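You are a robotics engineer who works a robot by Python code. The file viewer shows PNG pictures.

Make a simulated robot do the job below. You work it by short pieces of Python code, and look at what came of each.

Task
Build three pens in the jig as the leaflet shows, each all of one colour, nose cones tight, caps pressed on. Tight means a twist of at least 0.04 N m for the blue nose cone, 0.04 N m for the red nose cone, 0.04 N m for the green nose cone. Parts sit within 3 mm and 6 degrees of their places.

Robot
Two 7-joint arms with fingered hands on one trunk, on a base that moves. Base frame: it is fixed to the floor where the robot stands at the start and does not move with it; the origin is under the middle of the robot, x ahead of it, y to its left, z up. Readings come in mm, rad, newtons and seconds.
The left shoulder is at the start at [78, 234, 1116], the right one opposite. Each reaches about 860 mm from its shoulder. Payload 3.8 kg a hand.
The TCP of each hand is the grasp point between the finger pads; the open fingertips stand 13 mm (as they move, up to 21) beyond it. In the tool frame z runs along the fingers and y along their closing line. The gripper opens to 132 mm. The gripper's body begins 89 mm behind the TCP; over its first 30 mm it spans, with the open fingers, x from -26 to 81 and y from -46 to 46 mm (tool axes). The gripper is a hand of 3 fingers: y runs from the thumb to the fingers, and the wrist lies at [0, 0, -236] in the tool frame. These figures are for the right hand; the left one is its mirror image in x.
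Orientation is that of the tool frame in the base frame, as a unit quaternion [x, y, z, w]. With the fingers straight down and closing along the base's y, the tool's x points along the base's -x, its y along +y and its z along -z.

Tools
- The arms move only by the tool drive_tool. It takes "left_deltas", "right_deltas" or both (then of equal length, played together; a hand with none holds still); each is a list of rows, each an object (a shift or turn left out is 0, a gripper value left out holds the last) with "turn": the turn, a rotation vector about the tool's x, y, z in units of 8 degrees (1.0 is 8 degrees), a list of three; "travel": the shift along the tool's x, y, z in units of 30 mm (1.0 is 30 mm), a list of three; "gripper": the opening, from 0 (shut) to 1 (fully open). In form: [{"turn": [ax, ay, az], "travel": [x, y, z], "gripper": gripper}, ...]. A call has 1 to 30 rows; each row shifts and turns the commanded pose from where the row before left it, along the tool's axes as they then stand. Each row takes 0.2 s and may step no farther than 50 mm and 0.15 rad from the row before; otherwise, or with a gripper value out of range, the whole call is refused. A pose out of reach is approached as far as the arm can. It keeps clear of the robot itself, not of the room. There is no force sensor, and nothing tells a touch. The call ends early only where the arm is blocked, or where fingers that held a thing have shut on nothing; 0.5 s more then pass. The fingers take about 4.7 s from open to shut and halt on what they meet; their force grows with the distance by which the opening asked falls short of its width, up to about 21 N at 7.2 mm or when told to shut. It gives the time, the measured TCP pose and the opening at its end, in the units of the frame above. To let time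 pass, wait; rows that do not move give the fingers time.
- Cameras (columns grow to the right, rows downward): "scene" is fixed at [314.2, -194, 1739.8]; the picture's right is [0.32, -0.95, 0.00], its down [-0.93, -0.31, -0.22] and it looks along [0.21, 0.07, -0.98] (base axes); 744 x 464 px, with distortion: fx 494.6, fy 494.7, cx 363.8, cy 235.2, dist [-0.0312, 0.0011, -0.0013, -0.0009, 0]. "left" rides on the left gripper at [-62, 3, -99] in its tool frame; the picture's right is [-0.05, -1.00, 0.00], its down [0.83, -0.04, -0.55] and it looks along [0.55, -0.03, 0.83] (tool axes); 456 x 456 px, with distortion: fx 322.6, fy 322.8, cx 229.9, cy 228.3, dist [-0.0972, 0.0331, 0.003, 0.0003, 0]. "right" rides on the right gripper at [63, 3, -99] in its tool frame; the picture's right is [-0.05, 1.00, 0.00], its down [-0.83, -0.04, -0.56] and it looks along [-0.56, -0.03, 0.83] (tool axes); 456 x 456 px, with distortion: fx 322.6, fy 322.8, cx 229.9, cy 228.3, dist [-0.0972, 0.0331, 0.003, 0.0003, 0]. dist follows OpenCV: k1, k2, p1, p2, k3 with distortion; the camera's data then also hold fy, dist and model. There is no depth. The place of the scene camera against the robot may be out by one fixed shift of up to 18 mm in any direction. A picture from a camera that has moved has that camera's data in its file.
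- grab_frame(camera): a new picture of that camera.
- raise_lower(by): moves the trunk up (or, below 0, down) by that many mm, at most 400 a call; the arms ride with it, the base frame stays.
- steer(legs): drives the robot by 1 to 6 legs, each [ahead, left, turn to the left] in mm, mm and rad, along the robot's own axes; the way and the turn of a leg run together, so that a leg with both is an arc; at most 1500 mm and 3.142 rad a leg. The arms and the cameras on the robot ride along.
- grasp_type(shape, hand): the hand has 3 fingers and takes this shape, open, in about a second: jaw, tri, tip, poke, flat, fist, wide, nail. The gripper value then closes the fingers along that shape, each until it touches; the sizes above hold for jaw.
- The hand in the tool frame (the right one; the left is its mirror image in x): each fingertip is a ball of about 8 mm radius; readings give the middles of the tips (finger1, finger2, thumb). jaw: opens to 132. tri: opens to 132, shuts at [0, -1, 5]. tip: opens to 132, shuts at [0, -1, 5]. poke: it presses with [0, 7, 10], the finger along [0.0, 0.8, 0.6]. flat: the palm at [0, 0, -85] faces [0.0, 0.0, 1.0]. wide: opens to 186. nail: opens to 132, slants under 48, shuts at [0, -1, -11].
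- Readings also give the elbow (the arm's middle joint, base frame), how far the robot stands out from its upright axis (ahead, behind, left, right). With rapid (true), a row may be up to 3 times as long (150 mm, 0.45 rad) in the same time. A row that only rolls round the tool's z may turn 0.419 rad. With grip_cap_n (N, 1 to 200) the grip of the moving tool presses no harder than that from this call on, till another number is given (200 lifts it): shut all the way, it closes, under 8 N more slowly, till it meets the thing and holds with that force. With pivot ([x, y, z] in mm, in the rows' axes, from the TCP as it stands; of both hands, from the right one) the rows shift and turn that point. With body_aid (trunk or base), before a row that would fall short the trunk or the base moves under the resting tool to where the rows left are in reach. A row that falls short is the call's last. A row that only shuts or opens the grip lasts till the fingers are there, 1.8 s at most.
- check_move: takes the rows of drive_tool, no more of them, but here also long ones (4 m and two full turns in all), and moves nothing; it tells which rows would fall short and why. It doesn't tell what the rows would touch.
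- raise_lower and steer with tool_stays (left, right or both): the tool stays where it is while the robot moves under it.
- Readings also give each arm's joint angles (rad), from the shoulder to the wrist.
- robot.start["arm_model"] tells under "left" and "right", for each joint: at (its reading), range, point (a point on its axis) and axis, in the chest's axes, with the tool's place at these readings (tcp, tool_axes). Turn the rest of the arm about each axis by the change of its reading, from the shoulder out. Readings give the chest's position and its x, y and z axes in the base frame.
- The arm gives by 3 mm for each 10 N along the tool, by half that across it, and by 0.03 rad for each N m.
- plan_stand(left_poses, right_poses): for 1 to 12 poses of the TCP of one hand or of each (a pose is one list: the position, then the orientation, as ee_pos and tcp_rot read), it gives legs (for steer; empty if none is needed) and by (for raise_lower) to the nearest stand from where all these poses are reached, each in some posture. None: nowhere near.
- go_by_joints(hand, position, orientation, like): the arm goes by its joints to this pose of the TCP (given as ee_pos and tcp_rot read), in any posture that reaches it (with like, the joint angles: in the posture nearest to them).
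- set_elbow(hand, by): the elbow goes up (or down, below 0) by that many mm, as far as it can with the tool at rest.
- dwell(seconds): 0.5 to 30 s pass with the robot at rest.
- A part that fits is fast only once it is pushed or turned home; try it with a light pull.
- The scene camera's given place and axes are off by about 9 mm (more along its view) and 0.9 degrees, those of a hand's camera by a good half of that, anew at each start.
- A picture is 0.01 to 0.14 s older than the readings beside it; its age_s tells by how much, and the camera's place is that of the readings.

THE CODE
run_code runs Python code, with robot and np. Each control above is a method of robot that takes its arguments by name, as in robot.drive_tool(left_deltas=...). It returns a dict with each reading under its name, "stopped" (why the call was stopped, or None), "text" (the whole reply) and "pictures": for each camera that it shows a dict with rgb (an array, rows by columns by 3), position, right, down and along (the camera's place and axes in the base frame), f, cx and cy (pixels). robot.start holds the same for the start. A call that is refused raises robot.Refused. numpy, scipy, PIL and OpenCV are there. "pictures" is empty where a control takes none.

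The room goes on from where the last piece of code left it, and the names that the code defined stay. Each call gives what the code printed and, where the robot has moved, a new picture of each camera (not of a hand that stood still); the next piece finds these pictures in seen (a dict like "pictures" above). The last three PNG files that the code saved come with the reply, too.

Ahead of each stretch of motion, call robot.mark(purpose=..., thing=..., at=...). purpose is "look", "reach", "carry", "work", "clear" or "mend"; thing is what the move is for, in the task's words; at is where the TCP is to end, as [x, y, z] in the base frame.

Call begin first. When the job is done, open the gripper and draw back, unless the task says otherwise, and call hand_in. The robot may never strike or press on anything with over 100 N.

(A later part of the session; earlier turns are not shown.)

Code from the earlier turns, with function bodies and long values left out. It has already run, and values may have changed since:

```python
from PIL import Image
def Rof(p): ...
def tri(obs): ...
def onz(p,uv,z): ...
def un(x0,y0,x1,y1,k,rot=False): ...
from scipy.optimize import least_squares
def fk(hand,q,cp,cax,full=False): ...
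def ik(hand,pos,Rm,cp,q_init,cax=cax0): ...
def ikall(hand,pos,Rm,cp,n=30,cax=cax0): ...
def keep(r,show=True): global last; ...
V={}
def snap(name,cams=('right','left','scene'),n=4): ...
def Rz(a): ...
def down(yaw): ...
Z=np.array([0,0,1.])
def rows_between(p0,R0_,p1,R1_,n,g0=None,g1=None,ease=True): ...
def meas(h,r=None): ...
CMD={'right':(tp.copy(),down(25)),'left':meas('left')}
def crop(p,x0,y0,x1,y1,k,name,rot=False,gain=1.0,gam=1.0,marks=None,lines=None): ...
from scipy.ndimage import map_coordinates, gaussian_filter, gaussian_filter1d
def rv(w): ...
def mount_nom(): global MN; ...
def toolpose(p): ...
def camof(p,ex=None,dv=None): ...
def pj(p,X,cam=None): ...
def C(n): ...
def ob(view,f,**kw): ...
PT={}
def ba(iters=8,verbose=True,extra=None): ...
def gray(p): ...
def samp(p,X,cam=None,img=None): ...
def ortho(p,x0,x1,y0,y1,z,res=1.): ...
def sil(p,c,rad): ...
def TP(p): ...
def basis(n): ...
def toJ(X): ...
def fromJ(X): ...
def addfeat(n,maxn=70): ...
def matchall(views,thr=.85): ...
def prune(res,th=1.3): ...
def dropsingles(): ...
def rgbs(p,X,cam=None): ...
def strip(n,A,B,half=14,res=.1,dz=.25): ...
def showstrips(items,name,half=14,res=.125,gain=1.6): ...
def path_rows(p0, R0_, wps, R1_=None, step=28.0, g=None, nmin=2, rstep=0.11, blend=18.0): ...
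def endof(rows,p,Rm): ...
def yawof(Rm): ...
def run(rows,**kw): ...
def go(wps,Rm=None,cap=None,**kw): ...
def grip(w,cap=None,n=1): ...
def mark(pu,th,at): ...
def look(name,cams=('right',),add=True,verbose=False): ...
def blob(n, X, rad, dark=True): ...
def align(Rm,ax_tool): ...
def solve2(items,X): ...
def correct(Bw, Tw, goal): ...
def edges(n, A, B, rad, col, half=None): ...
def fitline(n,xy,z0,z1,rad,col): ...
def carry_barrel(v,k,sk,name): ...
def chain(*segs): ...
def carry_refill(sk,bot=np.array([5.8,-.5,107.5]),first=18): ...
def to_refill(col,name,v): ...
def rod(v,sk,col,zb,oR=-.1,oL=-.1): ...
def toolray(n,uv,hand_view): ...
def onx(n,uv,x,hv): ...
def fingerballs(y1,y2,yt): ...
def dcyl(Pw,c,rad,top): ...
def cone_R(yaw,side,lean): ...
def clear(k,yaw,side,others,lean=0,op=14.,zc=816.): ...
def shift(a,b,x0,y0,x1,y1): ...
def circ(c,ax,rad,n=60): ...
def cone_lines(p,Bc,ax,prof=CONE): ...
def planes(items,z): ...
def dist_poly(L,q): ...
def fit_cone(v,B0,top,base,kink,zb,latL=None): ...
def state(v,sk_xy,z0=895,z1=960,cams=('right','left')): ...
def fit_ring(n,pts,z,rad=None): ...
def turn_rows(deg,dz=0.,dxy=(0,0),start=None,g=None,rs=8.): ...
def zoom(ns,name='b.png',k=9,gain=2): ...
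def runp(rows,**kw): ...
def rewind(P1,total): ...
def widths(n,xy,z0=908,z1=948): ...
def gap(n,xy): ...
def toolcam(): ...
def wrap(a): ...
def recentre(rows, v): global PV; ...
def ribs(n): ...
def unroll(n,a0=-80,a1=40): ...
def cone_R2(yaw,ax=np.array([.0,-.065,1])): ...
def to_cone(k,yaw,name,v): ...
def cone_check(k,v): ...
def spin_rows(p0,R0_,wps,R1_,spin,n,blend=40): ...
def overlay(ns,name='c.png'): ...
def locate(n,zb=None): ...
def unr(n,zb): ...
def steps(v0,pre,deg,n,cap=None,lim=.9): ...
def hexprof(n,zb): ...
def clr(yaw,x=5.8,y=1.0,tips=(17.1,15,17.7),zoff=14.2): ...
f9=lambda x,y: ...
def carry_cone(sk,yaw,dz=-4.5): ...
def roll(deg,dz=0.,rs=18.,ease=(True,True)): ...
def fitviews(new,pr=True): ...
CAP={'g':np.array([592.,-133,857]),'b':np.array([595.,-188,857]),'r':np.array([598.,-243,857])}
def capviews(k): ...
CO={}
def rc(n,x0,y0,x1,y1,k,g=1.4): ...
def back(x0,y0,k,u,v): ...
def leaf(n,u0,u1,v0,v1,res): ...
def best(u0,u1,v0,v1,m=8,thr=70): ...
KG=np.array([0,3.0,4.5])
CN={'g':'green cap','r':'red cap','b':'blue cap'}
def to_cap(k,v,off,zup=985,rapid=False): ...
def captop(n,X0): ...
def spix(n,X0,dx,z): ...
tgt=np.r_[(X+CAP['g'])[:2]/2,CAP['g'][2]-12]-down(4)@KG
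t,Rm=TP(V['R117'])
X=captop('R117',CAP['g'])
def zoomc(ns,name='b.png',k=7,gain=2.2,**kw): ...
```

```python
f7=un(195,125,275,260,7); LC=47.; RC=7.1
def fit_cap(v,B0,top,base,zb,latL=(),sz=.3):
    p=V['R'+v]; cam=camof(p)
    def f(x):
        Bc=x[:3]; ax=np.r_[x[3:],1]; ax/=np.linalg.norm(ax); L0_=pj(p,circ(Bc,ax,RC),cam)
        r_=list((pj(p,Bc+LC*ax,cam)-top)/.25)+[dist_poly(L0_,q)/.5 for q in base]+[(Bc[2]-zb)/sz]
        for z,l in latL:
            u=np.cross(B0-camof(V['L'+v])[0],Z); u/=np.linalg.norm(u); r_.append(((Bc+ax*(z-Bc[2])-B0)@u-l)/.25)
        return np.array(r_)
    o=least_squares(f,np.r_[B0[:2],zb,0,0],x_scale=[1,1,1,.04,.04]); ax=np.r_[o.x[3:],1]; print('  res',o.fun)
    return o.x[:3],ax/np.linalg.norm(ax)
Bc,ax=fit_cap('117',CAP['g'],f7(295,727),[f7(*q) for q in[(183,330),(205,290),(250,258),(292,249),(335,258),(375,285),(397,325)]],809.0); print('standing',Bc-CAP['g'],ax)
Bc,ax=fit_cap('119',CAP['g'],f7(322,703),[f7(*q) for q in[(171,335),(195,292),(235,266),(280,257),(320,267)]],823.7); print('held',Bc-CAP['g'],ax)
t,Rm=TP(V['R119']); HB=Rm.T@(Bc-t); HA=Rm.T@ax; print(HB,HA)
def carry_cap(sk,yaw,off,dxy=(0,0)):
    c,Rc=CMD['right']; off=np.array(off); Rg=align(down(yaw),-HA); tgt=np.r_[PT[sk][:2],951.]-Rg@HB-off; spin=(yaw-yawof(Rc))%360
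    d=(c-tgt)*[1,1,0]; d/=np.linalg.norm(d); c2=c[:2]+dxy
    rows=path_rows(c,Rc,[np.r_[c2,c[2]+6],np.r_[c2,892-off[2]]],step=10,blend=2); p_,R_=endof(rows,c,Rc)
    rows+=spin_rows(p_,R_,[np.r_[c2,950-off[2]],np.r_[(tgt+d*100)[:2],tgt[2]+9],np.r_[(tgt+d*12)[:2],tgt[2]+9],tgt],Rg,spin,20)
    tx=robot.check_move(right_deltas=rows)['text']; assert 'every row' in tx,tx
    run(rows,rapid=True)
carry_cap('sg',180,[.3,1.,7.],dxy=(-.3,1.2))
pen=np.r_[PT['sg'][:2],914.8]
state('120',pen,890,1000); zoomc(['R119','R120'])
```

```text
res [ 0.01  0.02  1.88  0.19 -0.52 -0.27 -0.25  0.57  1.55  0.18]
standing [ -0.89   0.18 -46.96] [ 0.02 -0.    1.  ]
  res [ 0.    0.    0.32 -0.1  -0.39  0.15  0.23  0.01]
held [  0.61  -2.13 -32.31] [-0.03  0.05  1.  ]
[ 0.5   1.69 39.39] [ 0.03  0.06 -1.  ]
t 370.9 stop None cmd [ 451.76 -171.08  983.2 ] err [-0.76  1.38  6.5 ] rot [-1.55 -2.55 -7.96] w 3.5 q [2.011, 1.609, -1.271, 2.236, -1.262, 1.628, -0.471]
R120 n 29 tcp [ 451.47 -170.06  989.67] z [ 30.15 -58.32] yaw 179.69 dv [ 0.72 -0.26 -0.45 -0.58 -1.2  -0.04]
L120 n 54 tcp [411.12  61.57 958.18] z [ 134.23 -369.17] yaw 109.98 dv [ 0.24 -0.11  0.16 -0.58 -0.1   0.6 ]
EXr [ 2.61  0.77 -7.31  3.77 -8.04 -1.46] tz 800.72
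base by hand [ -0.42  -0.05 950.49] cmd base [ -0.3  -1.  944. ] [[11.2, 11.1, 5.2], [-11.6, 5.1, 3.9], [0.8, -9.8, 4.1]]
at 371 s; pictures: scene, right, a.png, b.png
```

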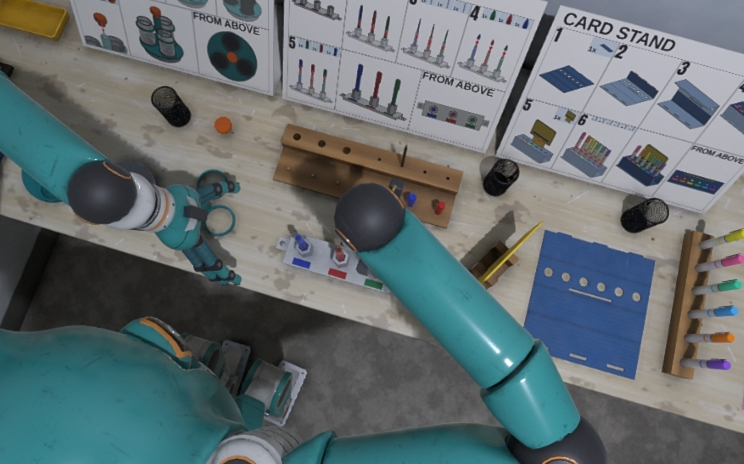

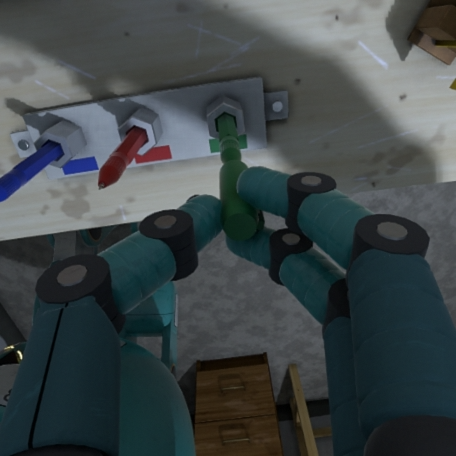

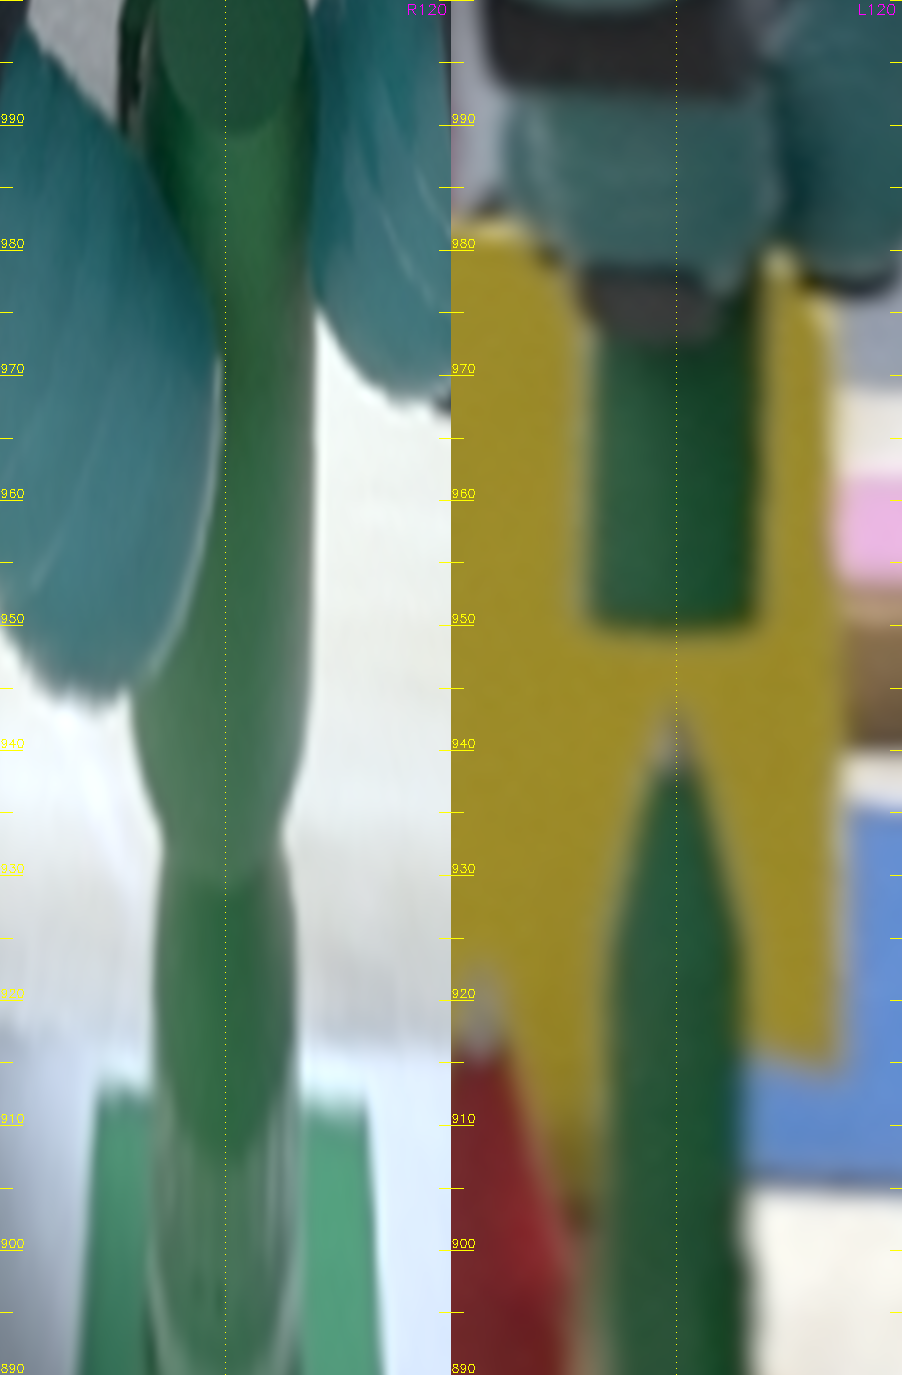

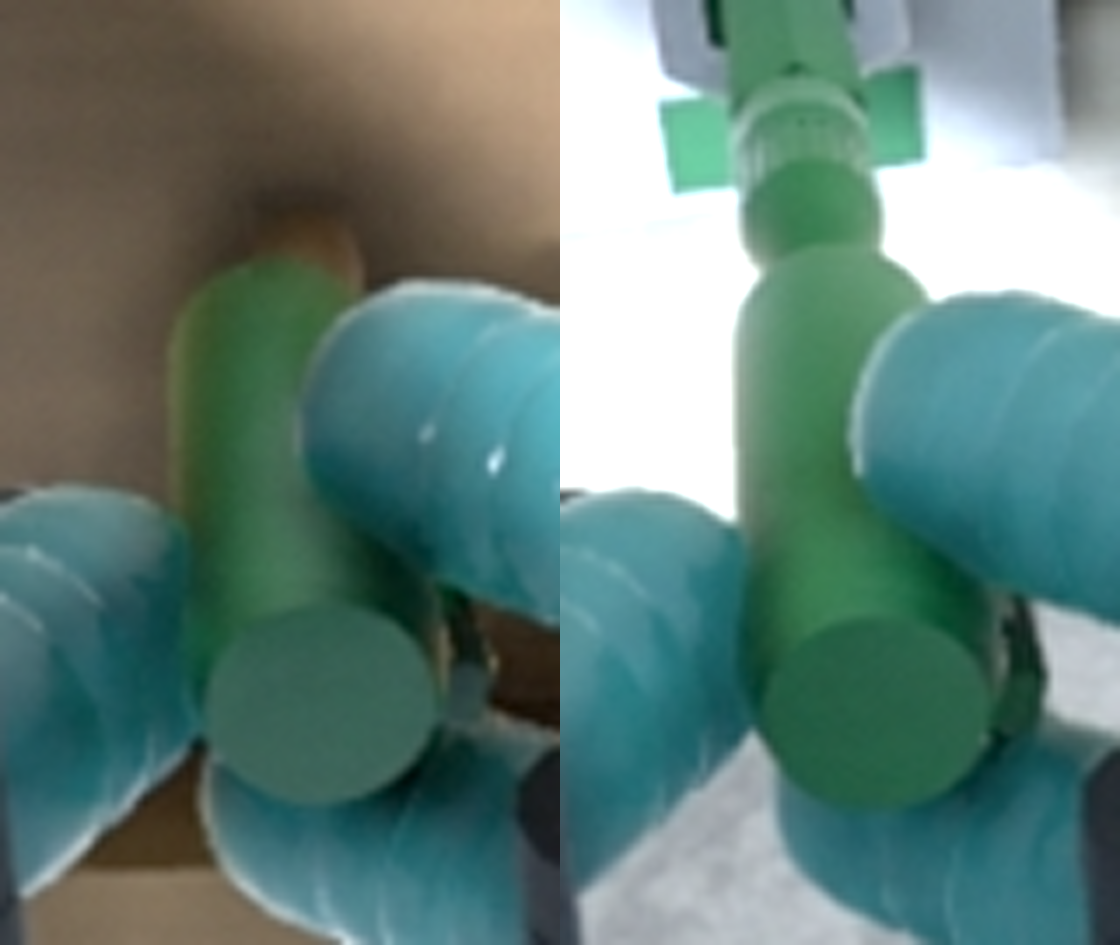

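```python
t,Rm=TP(V['R120']); B0=np.r_[pen[:2],950]
Bc,ax=fit_cap('120',B0,f7(317,713),[f7(*q) for q in[(178,320),(192,286),(225,255),(270,243),(320,252),(352,277),(366,300)]],950.3,[(953,-.3),(970,.1)])
print(Bc-B0,ax,Rm.T@(Bc-t),Rm.T@ax)
def azi(n,uv,Cn): X=onz(C(n),uv,Cn[2])-Cn; return round(np.degrees(np.arctan2(X[1],X[0])),1),round(np.hypot(*X[:2]),1)
for dz in(2,2.5,3): print(dz,'clip standing',azi('R117',f7(445,700),CAP['g']-[0,0,dz]),'clip now',azi('R120',f7(461,716),Bc+(LC-dz)*ax))
print('vertex',azi('R120',f7(236,64),np.r_[pen[:2],899.5]))
def hexstrip(n,xy,z0=850,z1=915):
    cam=camof(V[n]); d=(cam[0]-np.r_[xy[:2],0])[:2]; az=np.degrees(np.arctan2(d[1],d[0])); d/=np.linalg.norm(d); print(n,'az',round(az,1)); return (n,np.r_[xy[:2]+6*d,z0],np.r_[xy[:2]+6*d,z1])
showstrips([hexstrip(n,PT[k]) for n,k in[('R120','sg'),('R94','sg'),('R97','sg'),('R120','sr'),('R115','sr'),('R110','sr'),('R120','sb'),('R115','sb')]],'a.png',half=11,res=.1,gain=2)
Image.fromarray(np.hstack([crop(V[n],215,200,275,250,12,None,gain=2.6,gam=.8) for n in['R117','R120']])).save('b.png')
```

```text
res [-0.02 -0.09 -0.83 -0.25  0.46  0.31  0.24 -0.32 -0.7   0.03 -0.38  0.47]
[ 0.59 -0.34  0.31] [-0.04  0.01  1.  ] [ 1.51  1.96 39.61] [-0.01  0.04 -1.  ]
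2 clip standing (np.float64(94.1), np.float64(8.0)) clip now (np.float64(-105.8), np.float64(8.1))
2.5 clip standing (np.float64(91.8), np.float64(8.0)) clip now (np.float64(-107.9), np.float64(8.2))
3 clip standing (np.float64(89.5), np.float64(8.1)) clip now (np.float64(-110.0), np.float64(8.4))
vertex (np.float64(-2.0), np.float64(6.3))
R120 az 4.8
R94 az 151.6
R97 az 136.2
R120 az -45.0
R115 az 151.1
R110 az 134.6
R120 az -62.9
R115 az -123.4
at 371 s; pictures: a.png, b.png
```

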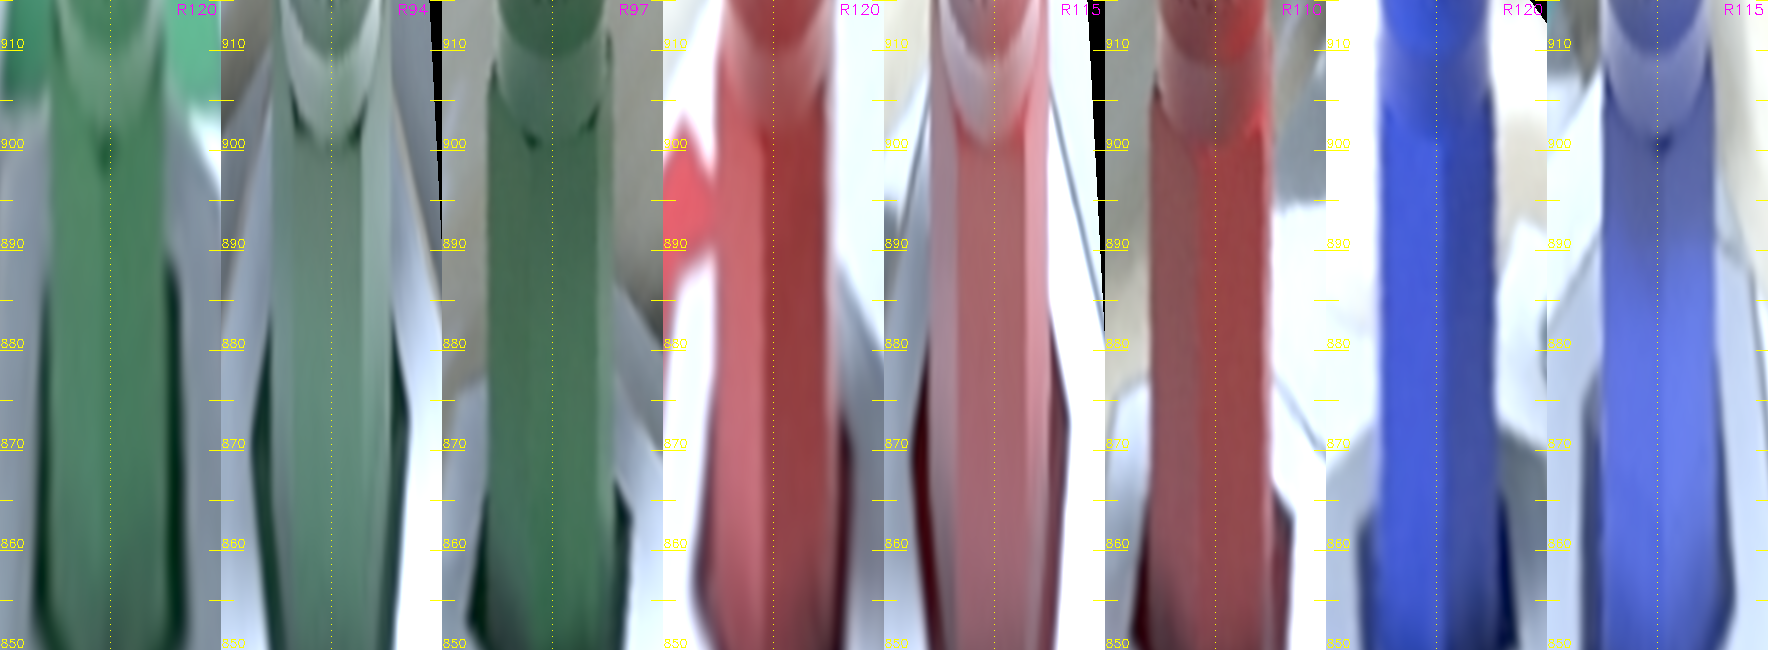

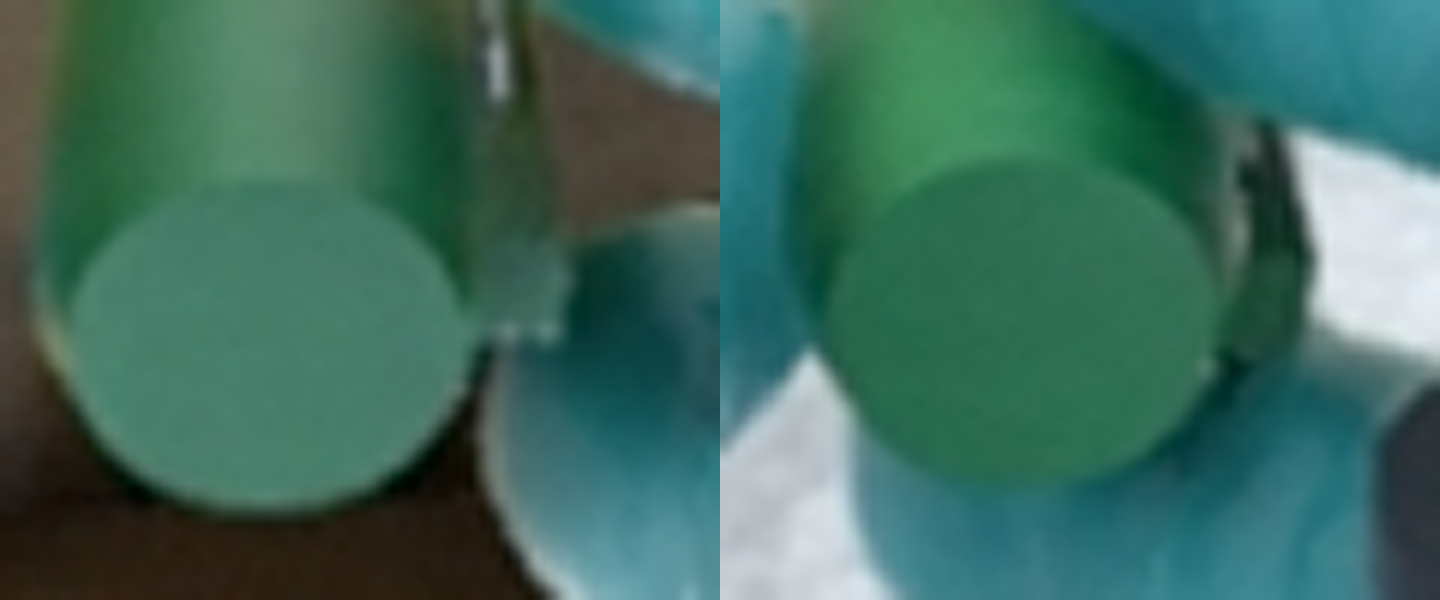

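```python
Bc=np.r_[pen[:2]+[.35,-.34],950.3]; ax=np.array([-.033,.013,1]); HB=Rm.T@(Bc-t); HA=Rm.T@ax
def correct2(Bw,ax,goal,spin=0.):
    c,Rc=CMD['right']; dR=Rz(spin)@align(np.eye(3),-np.array(ax)); t,Rm=TP(V[CUR]); off=t-c
    return np.array(goal)+dR@(t-Bw)-off,dR@Rc
CUR='R120'; p1,R1_=correct2(Bc,ax,np.r_[pen[:2],940],18.)
run(chain(([p1],R1_,dict(nmin=3,rstep=.11)),([p1+[0,0,-13]],R1_,dict(step=6))))
state('121',pen,890,975); zoomc(['R120','R121'])
```

```text
t 372.5 stop None cmd [ 451.6  -171.8   960.01] err [-1.6   0.3   4.39] rot [ 0.38 -2.59 -9.57] w 3.5 q [1.932, 1.609, -1.26, 2.246, -1.295, 1.587, -0.789]
R121 n 20 tcp [ 450.51 -171.    966.16] z [ 10.25 -44.13] yaw -162.54 dv [ 0.37  0.16  0.44  0.08 -0.57 -0.62]
L121 n 54 tcp [411.11  61.5  958.08] z [ 133.98 -368.94] yaw 109.97 dv [ 0.25 -0.07  0.16 -0.43 -0.01  0.49]
EXr [ 2.62  0.77 -7.35  3.78 -8.05 -1.42] tz 800.75
base by hand [ -0.85  -0.25 926.68] cmd base [  0.1   -1.   920.52] [[11.2, 11.1, 5.2], [-11.6, 5.1, 3.9], [0.8, -9.8, 4.1]]
at 372 s; pictures: scene, right, a.png, b.png
```

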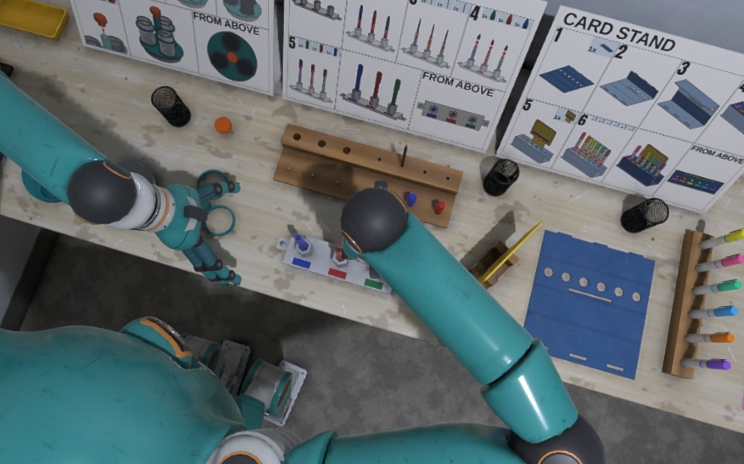

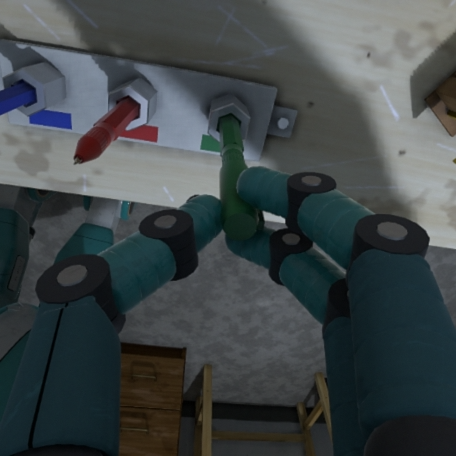

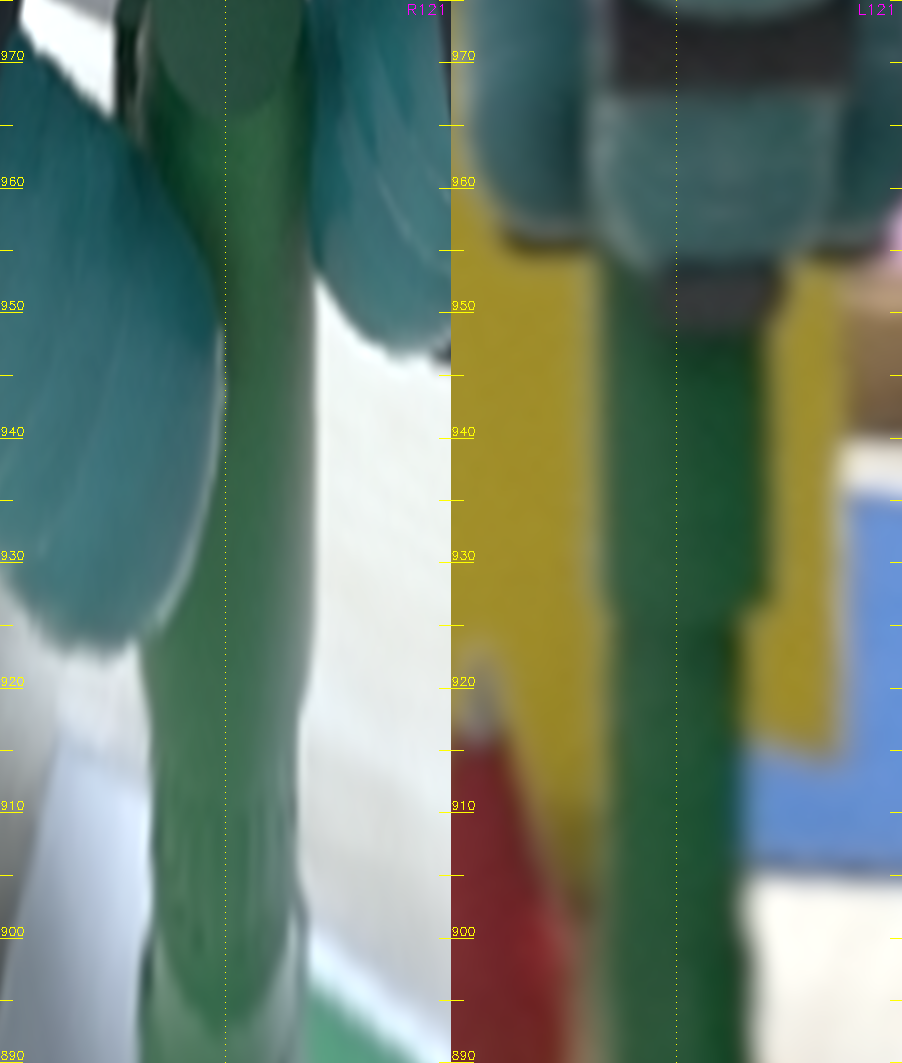

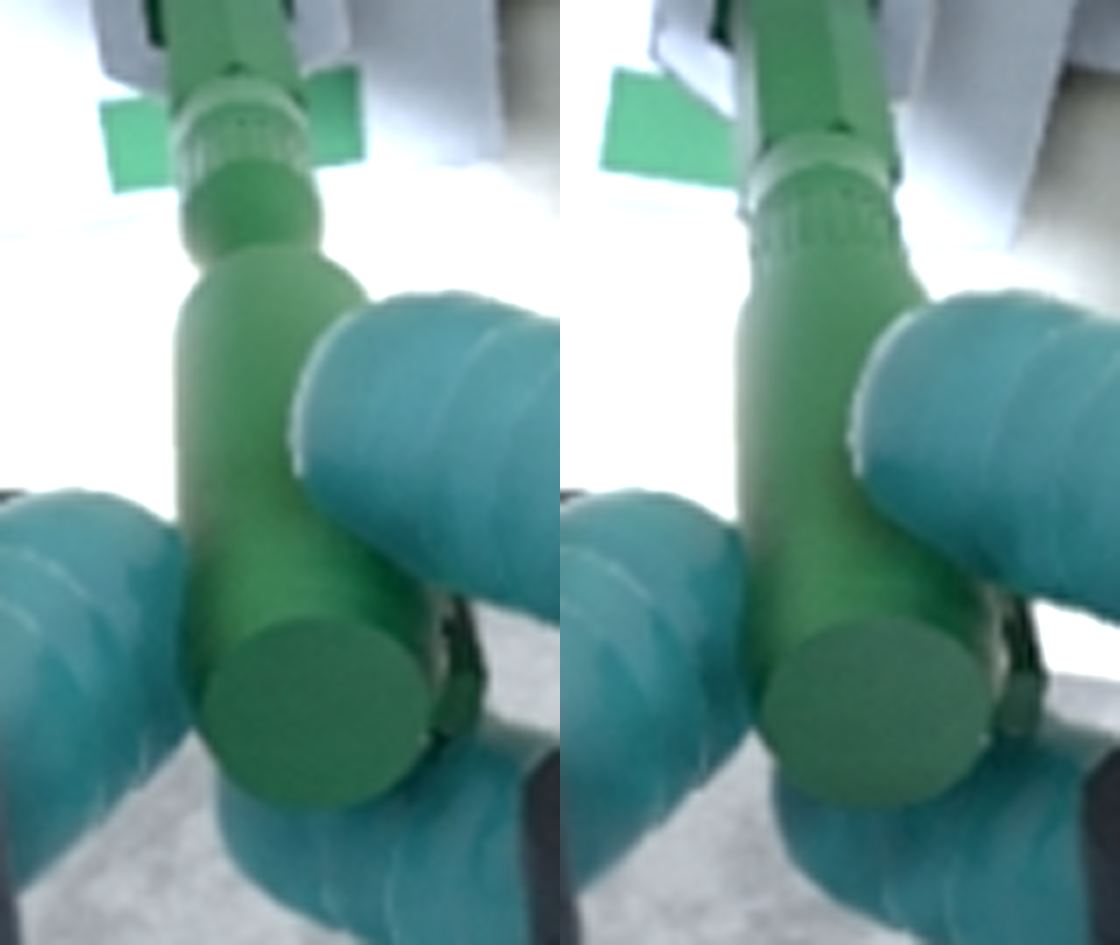

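```python
c=CMD['right'][0]
run(chain(([c+[.8,.2,-2]],None,dict(nmin=1)),([c+[.8,.2,-21]],None,dict(step=5))))
def capstate(v,prev):
    state(v,pen,880,965); zoomc(['R'+prev,'R'+v]); t,Rm=TP(V['R'+v]); print('off',t-CMD['right'][0])
capstate('122','121')
```

```text
t 373.8 stop None cmd [ 452.4  -171.6   939.01] err [-0.6   1.1   6.79] rot [  0.38  -2.64 -11.54] w 4.4 q [1.887, 1.599, -1.278, 2.258, -1.344, 1.545, -0.78]
R122 n 11 tcp [ 452.   -170.55  945.6 ] z [  9.37 -43.63] yaw -162.56 dv [ 0.03  0.1  -0.18  0.15 -0.05  0.01]
L122 n 53 tcp [411.05  61.49 958.08] z [ 134.12 -368.74] yaw 109.98 dv [ 0.21 -0.07  0.15 -0.24 -0.11  0.64]
EXr [ 2.62  0.77 -7.34  3.78 -8.05 -1.43] tz 800.75
base by hand [  0.6    0.22 906.11] cmd base [  0.9   -0.8  899.52] [[11.2, 11.1, 5.2], [-11.9, 5.4, 5.6], [-0.5, -10.3, 2.2]]
off [-0.4   1.04  6.59]
at 374 s; pictures: scene, right, a.png, b.png
```

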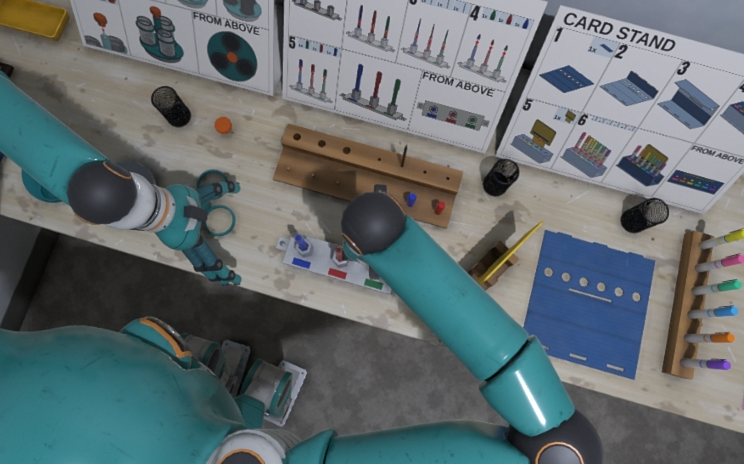

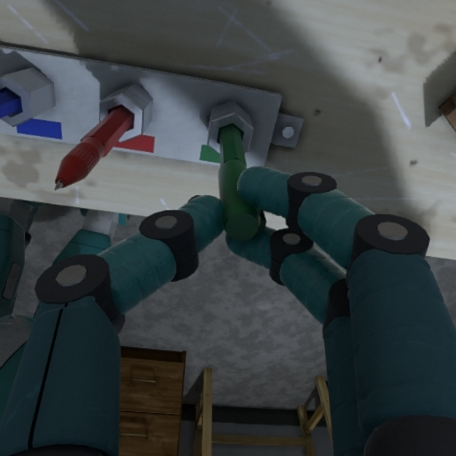

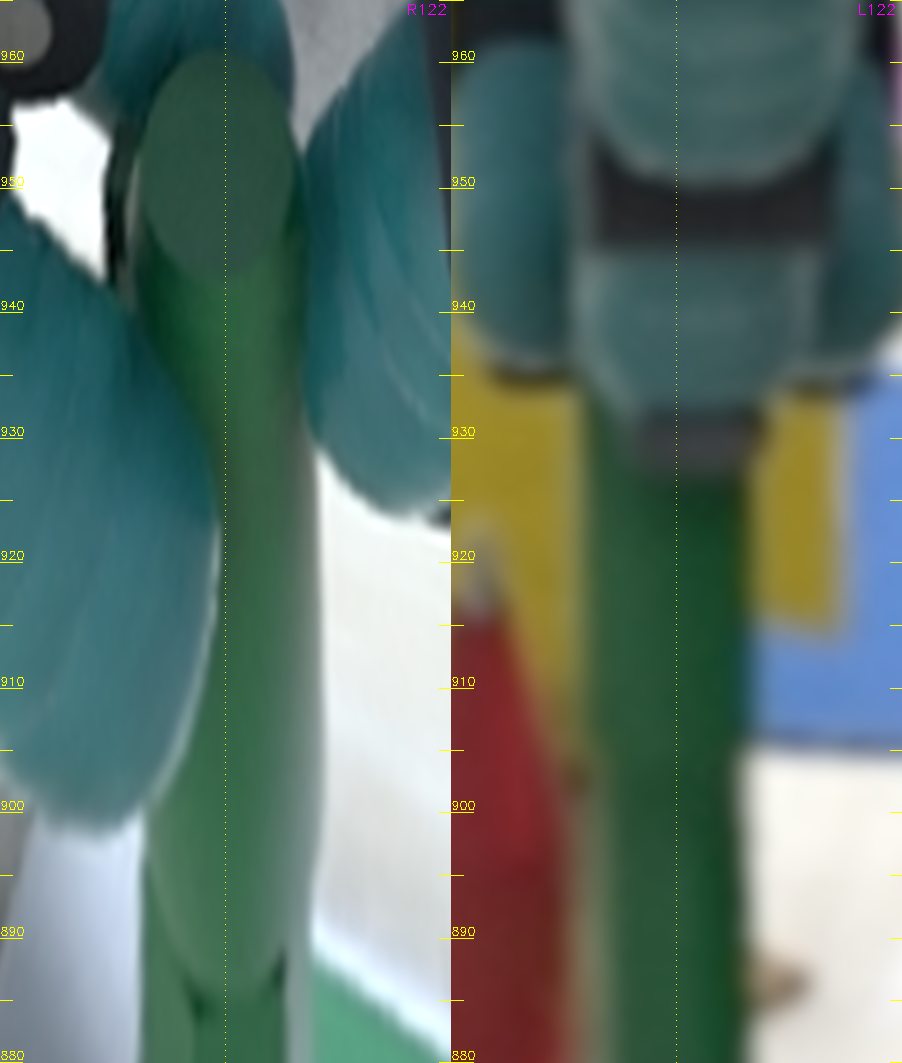

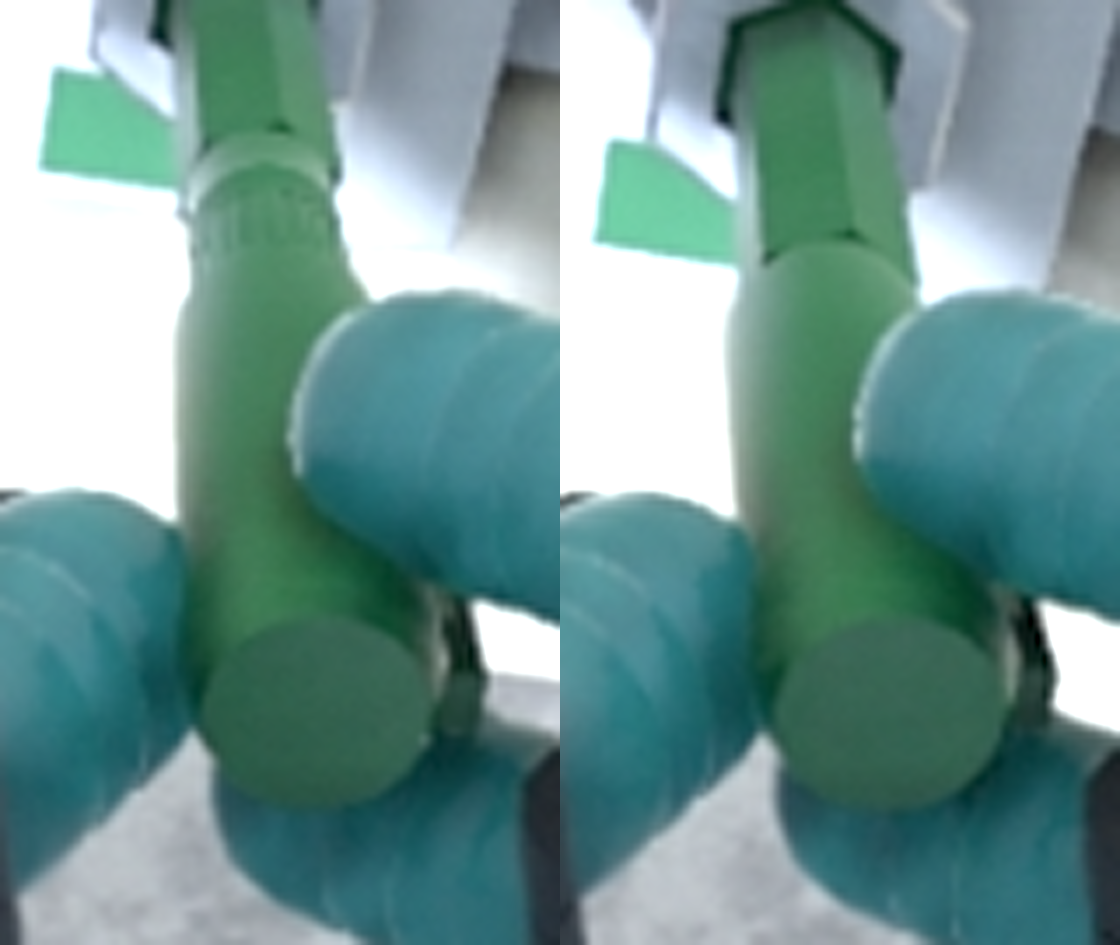

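```python
c=CMD['right'][0]; mark('work','green cap',c+[0,0,1.5])
run(chain(([c+[-.55,.4,-1.5]],None,dict(nmin=1)),([c+[-.55,.4,-8.5]],None,dict(nmin=5))),grip_cap_n=16)
capstate('123','122')
```

```text
t 375.4 stop None cmd [ 451.85 -171.2   930.51] err [-0.95  0.8   8.69] rot [ 0.7  -4.57 -9.52] w 4.6 q [1.871, 1.597, -1.281, 2.267, -1.361, 1.531, -0.775]
R123 n 11 tcp [ 451.29 -169.92  939.22] z [ 11.96 -44.02] yaw -162.55 dv [ 0.26  0.18  0.1   0.23 -0.34 -0.21]
L123 n 52 tcp [410.79  61.67 958.01] z [ 134.02 -368.93] yaw 109.98 dv [ 0.26 -0.07  0.18 -0.34 -0.08  0.51]
EXr [ 2.63  0.77 -7.37  3.79 -8.07 -1.41] tz 800.76
base by hand [ -0.     0.84 899.74] cmd base [  0.35  -0.4  891.02] [[11.2, 11.1, 5.2], [-11.9, 3.2, 4.2], [0.5, -7.5, 2.0]]
off [-0.56  1.28  8.71]
at 375 s; pictures: scene, right, a.png, b.png
```

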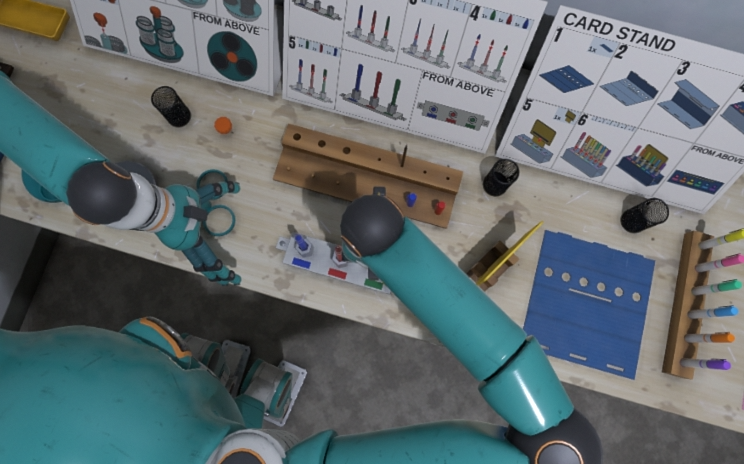

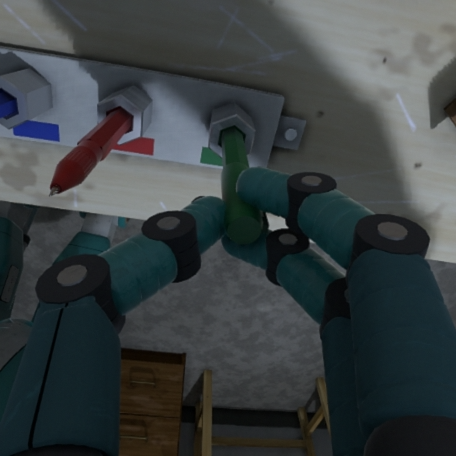

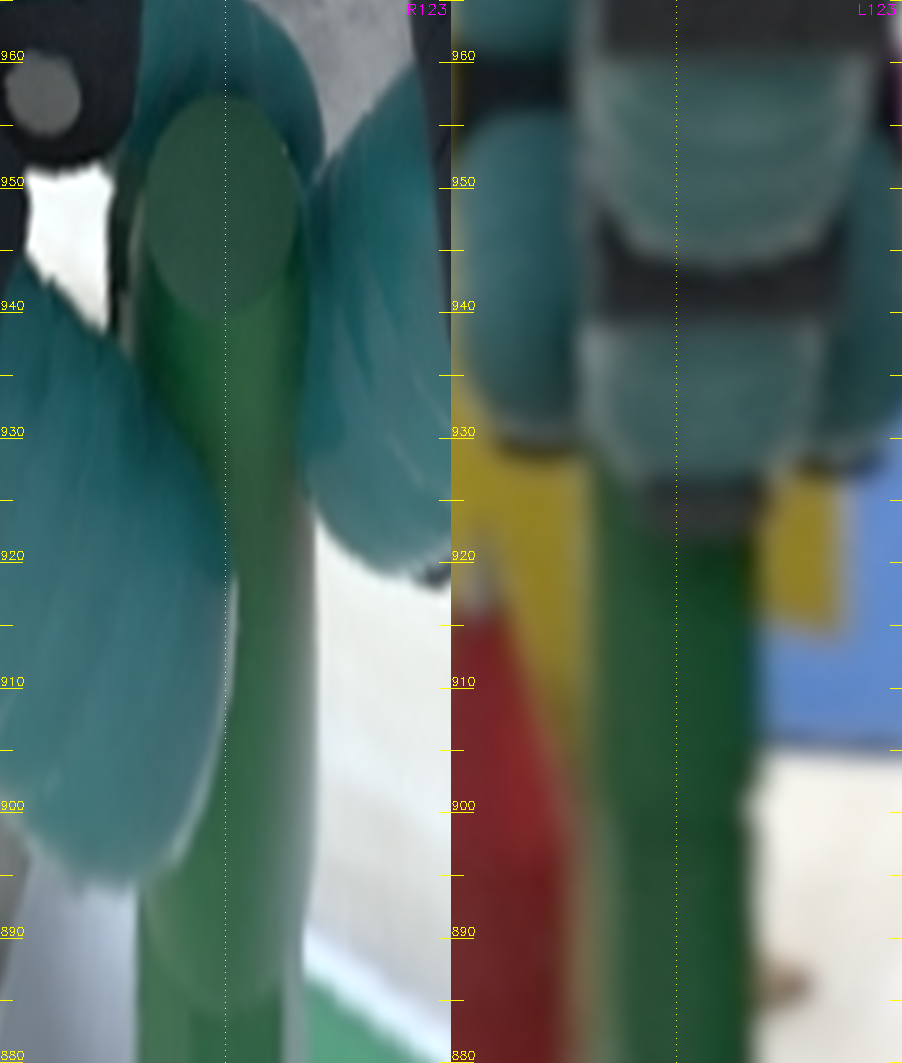

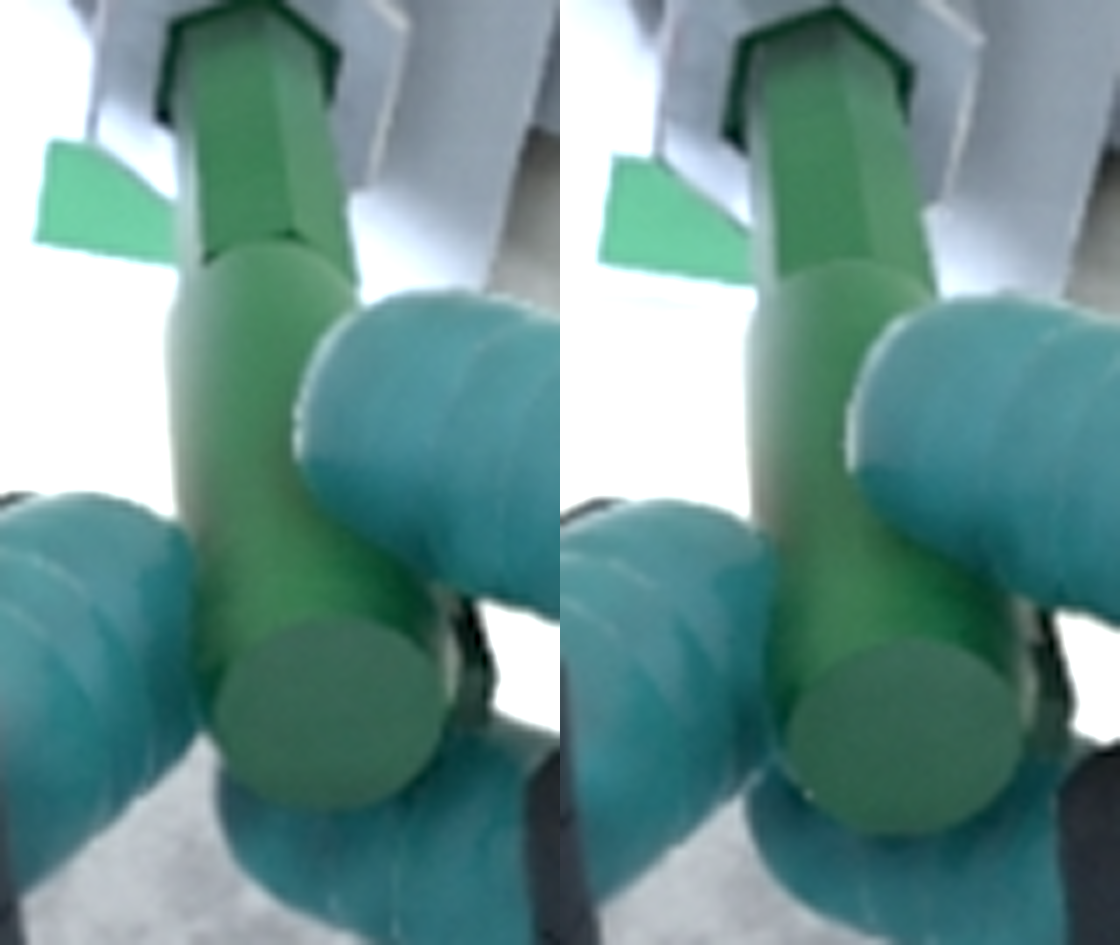

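```python
c=CMD['right'][0]
go(c+[0,.3,-6],None,nmin=4,cap=21)
capstate('124','123')
showstrips([(n,np.r_[pen[:2],885],np.r_[pen[:2],925]) for n in['L120','L122','L123','L124']],'c.png',half=11,res=.055,gain=2.4)
```

```text
t 376.7 stop None cmd [ 451.85 -170.9   924.51] err [ 0.45  1.7  11.99] rot [ -0.34 -10.76  -7.41] w 3.6 q [1.864, 1.595, -1.281, 2.269, -1.372, 1.524, -0.771]
R124 n 11 tcp [ 451.9  -169.16  936.47] z [ 17.8  -44.74] yaw -162.49 dv [ 0.17 -0.48 -0.08 -0.9  -0.43 -0.49]
L124 n 51 tcp [410.58  61.94 958.08] z [ 134.18 -369.07] yaw 109.97 dv [ 0.26 -0.04  0.18 -0.31 -0.14  0.45]
EXr [ 2.62  0.78 -7.36  3.79 -8.06 -1.38] tz 800.76
base by hand [  0.84   1.58 897.  ] cmd base [  0.35  -0.1  885.02] [[11.2, 11.1, 5.2], [-12.0, 2.5, 3.2], [-0.1, -6.9, 1.9]]
off [ 0.05  1.74 11.96]
at 377 s; pictures: scene, a.png, b.png, c.png
```

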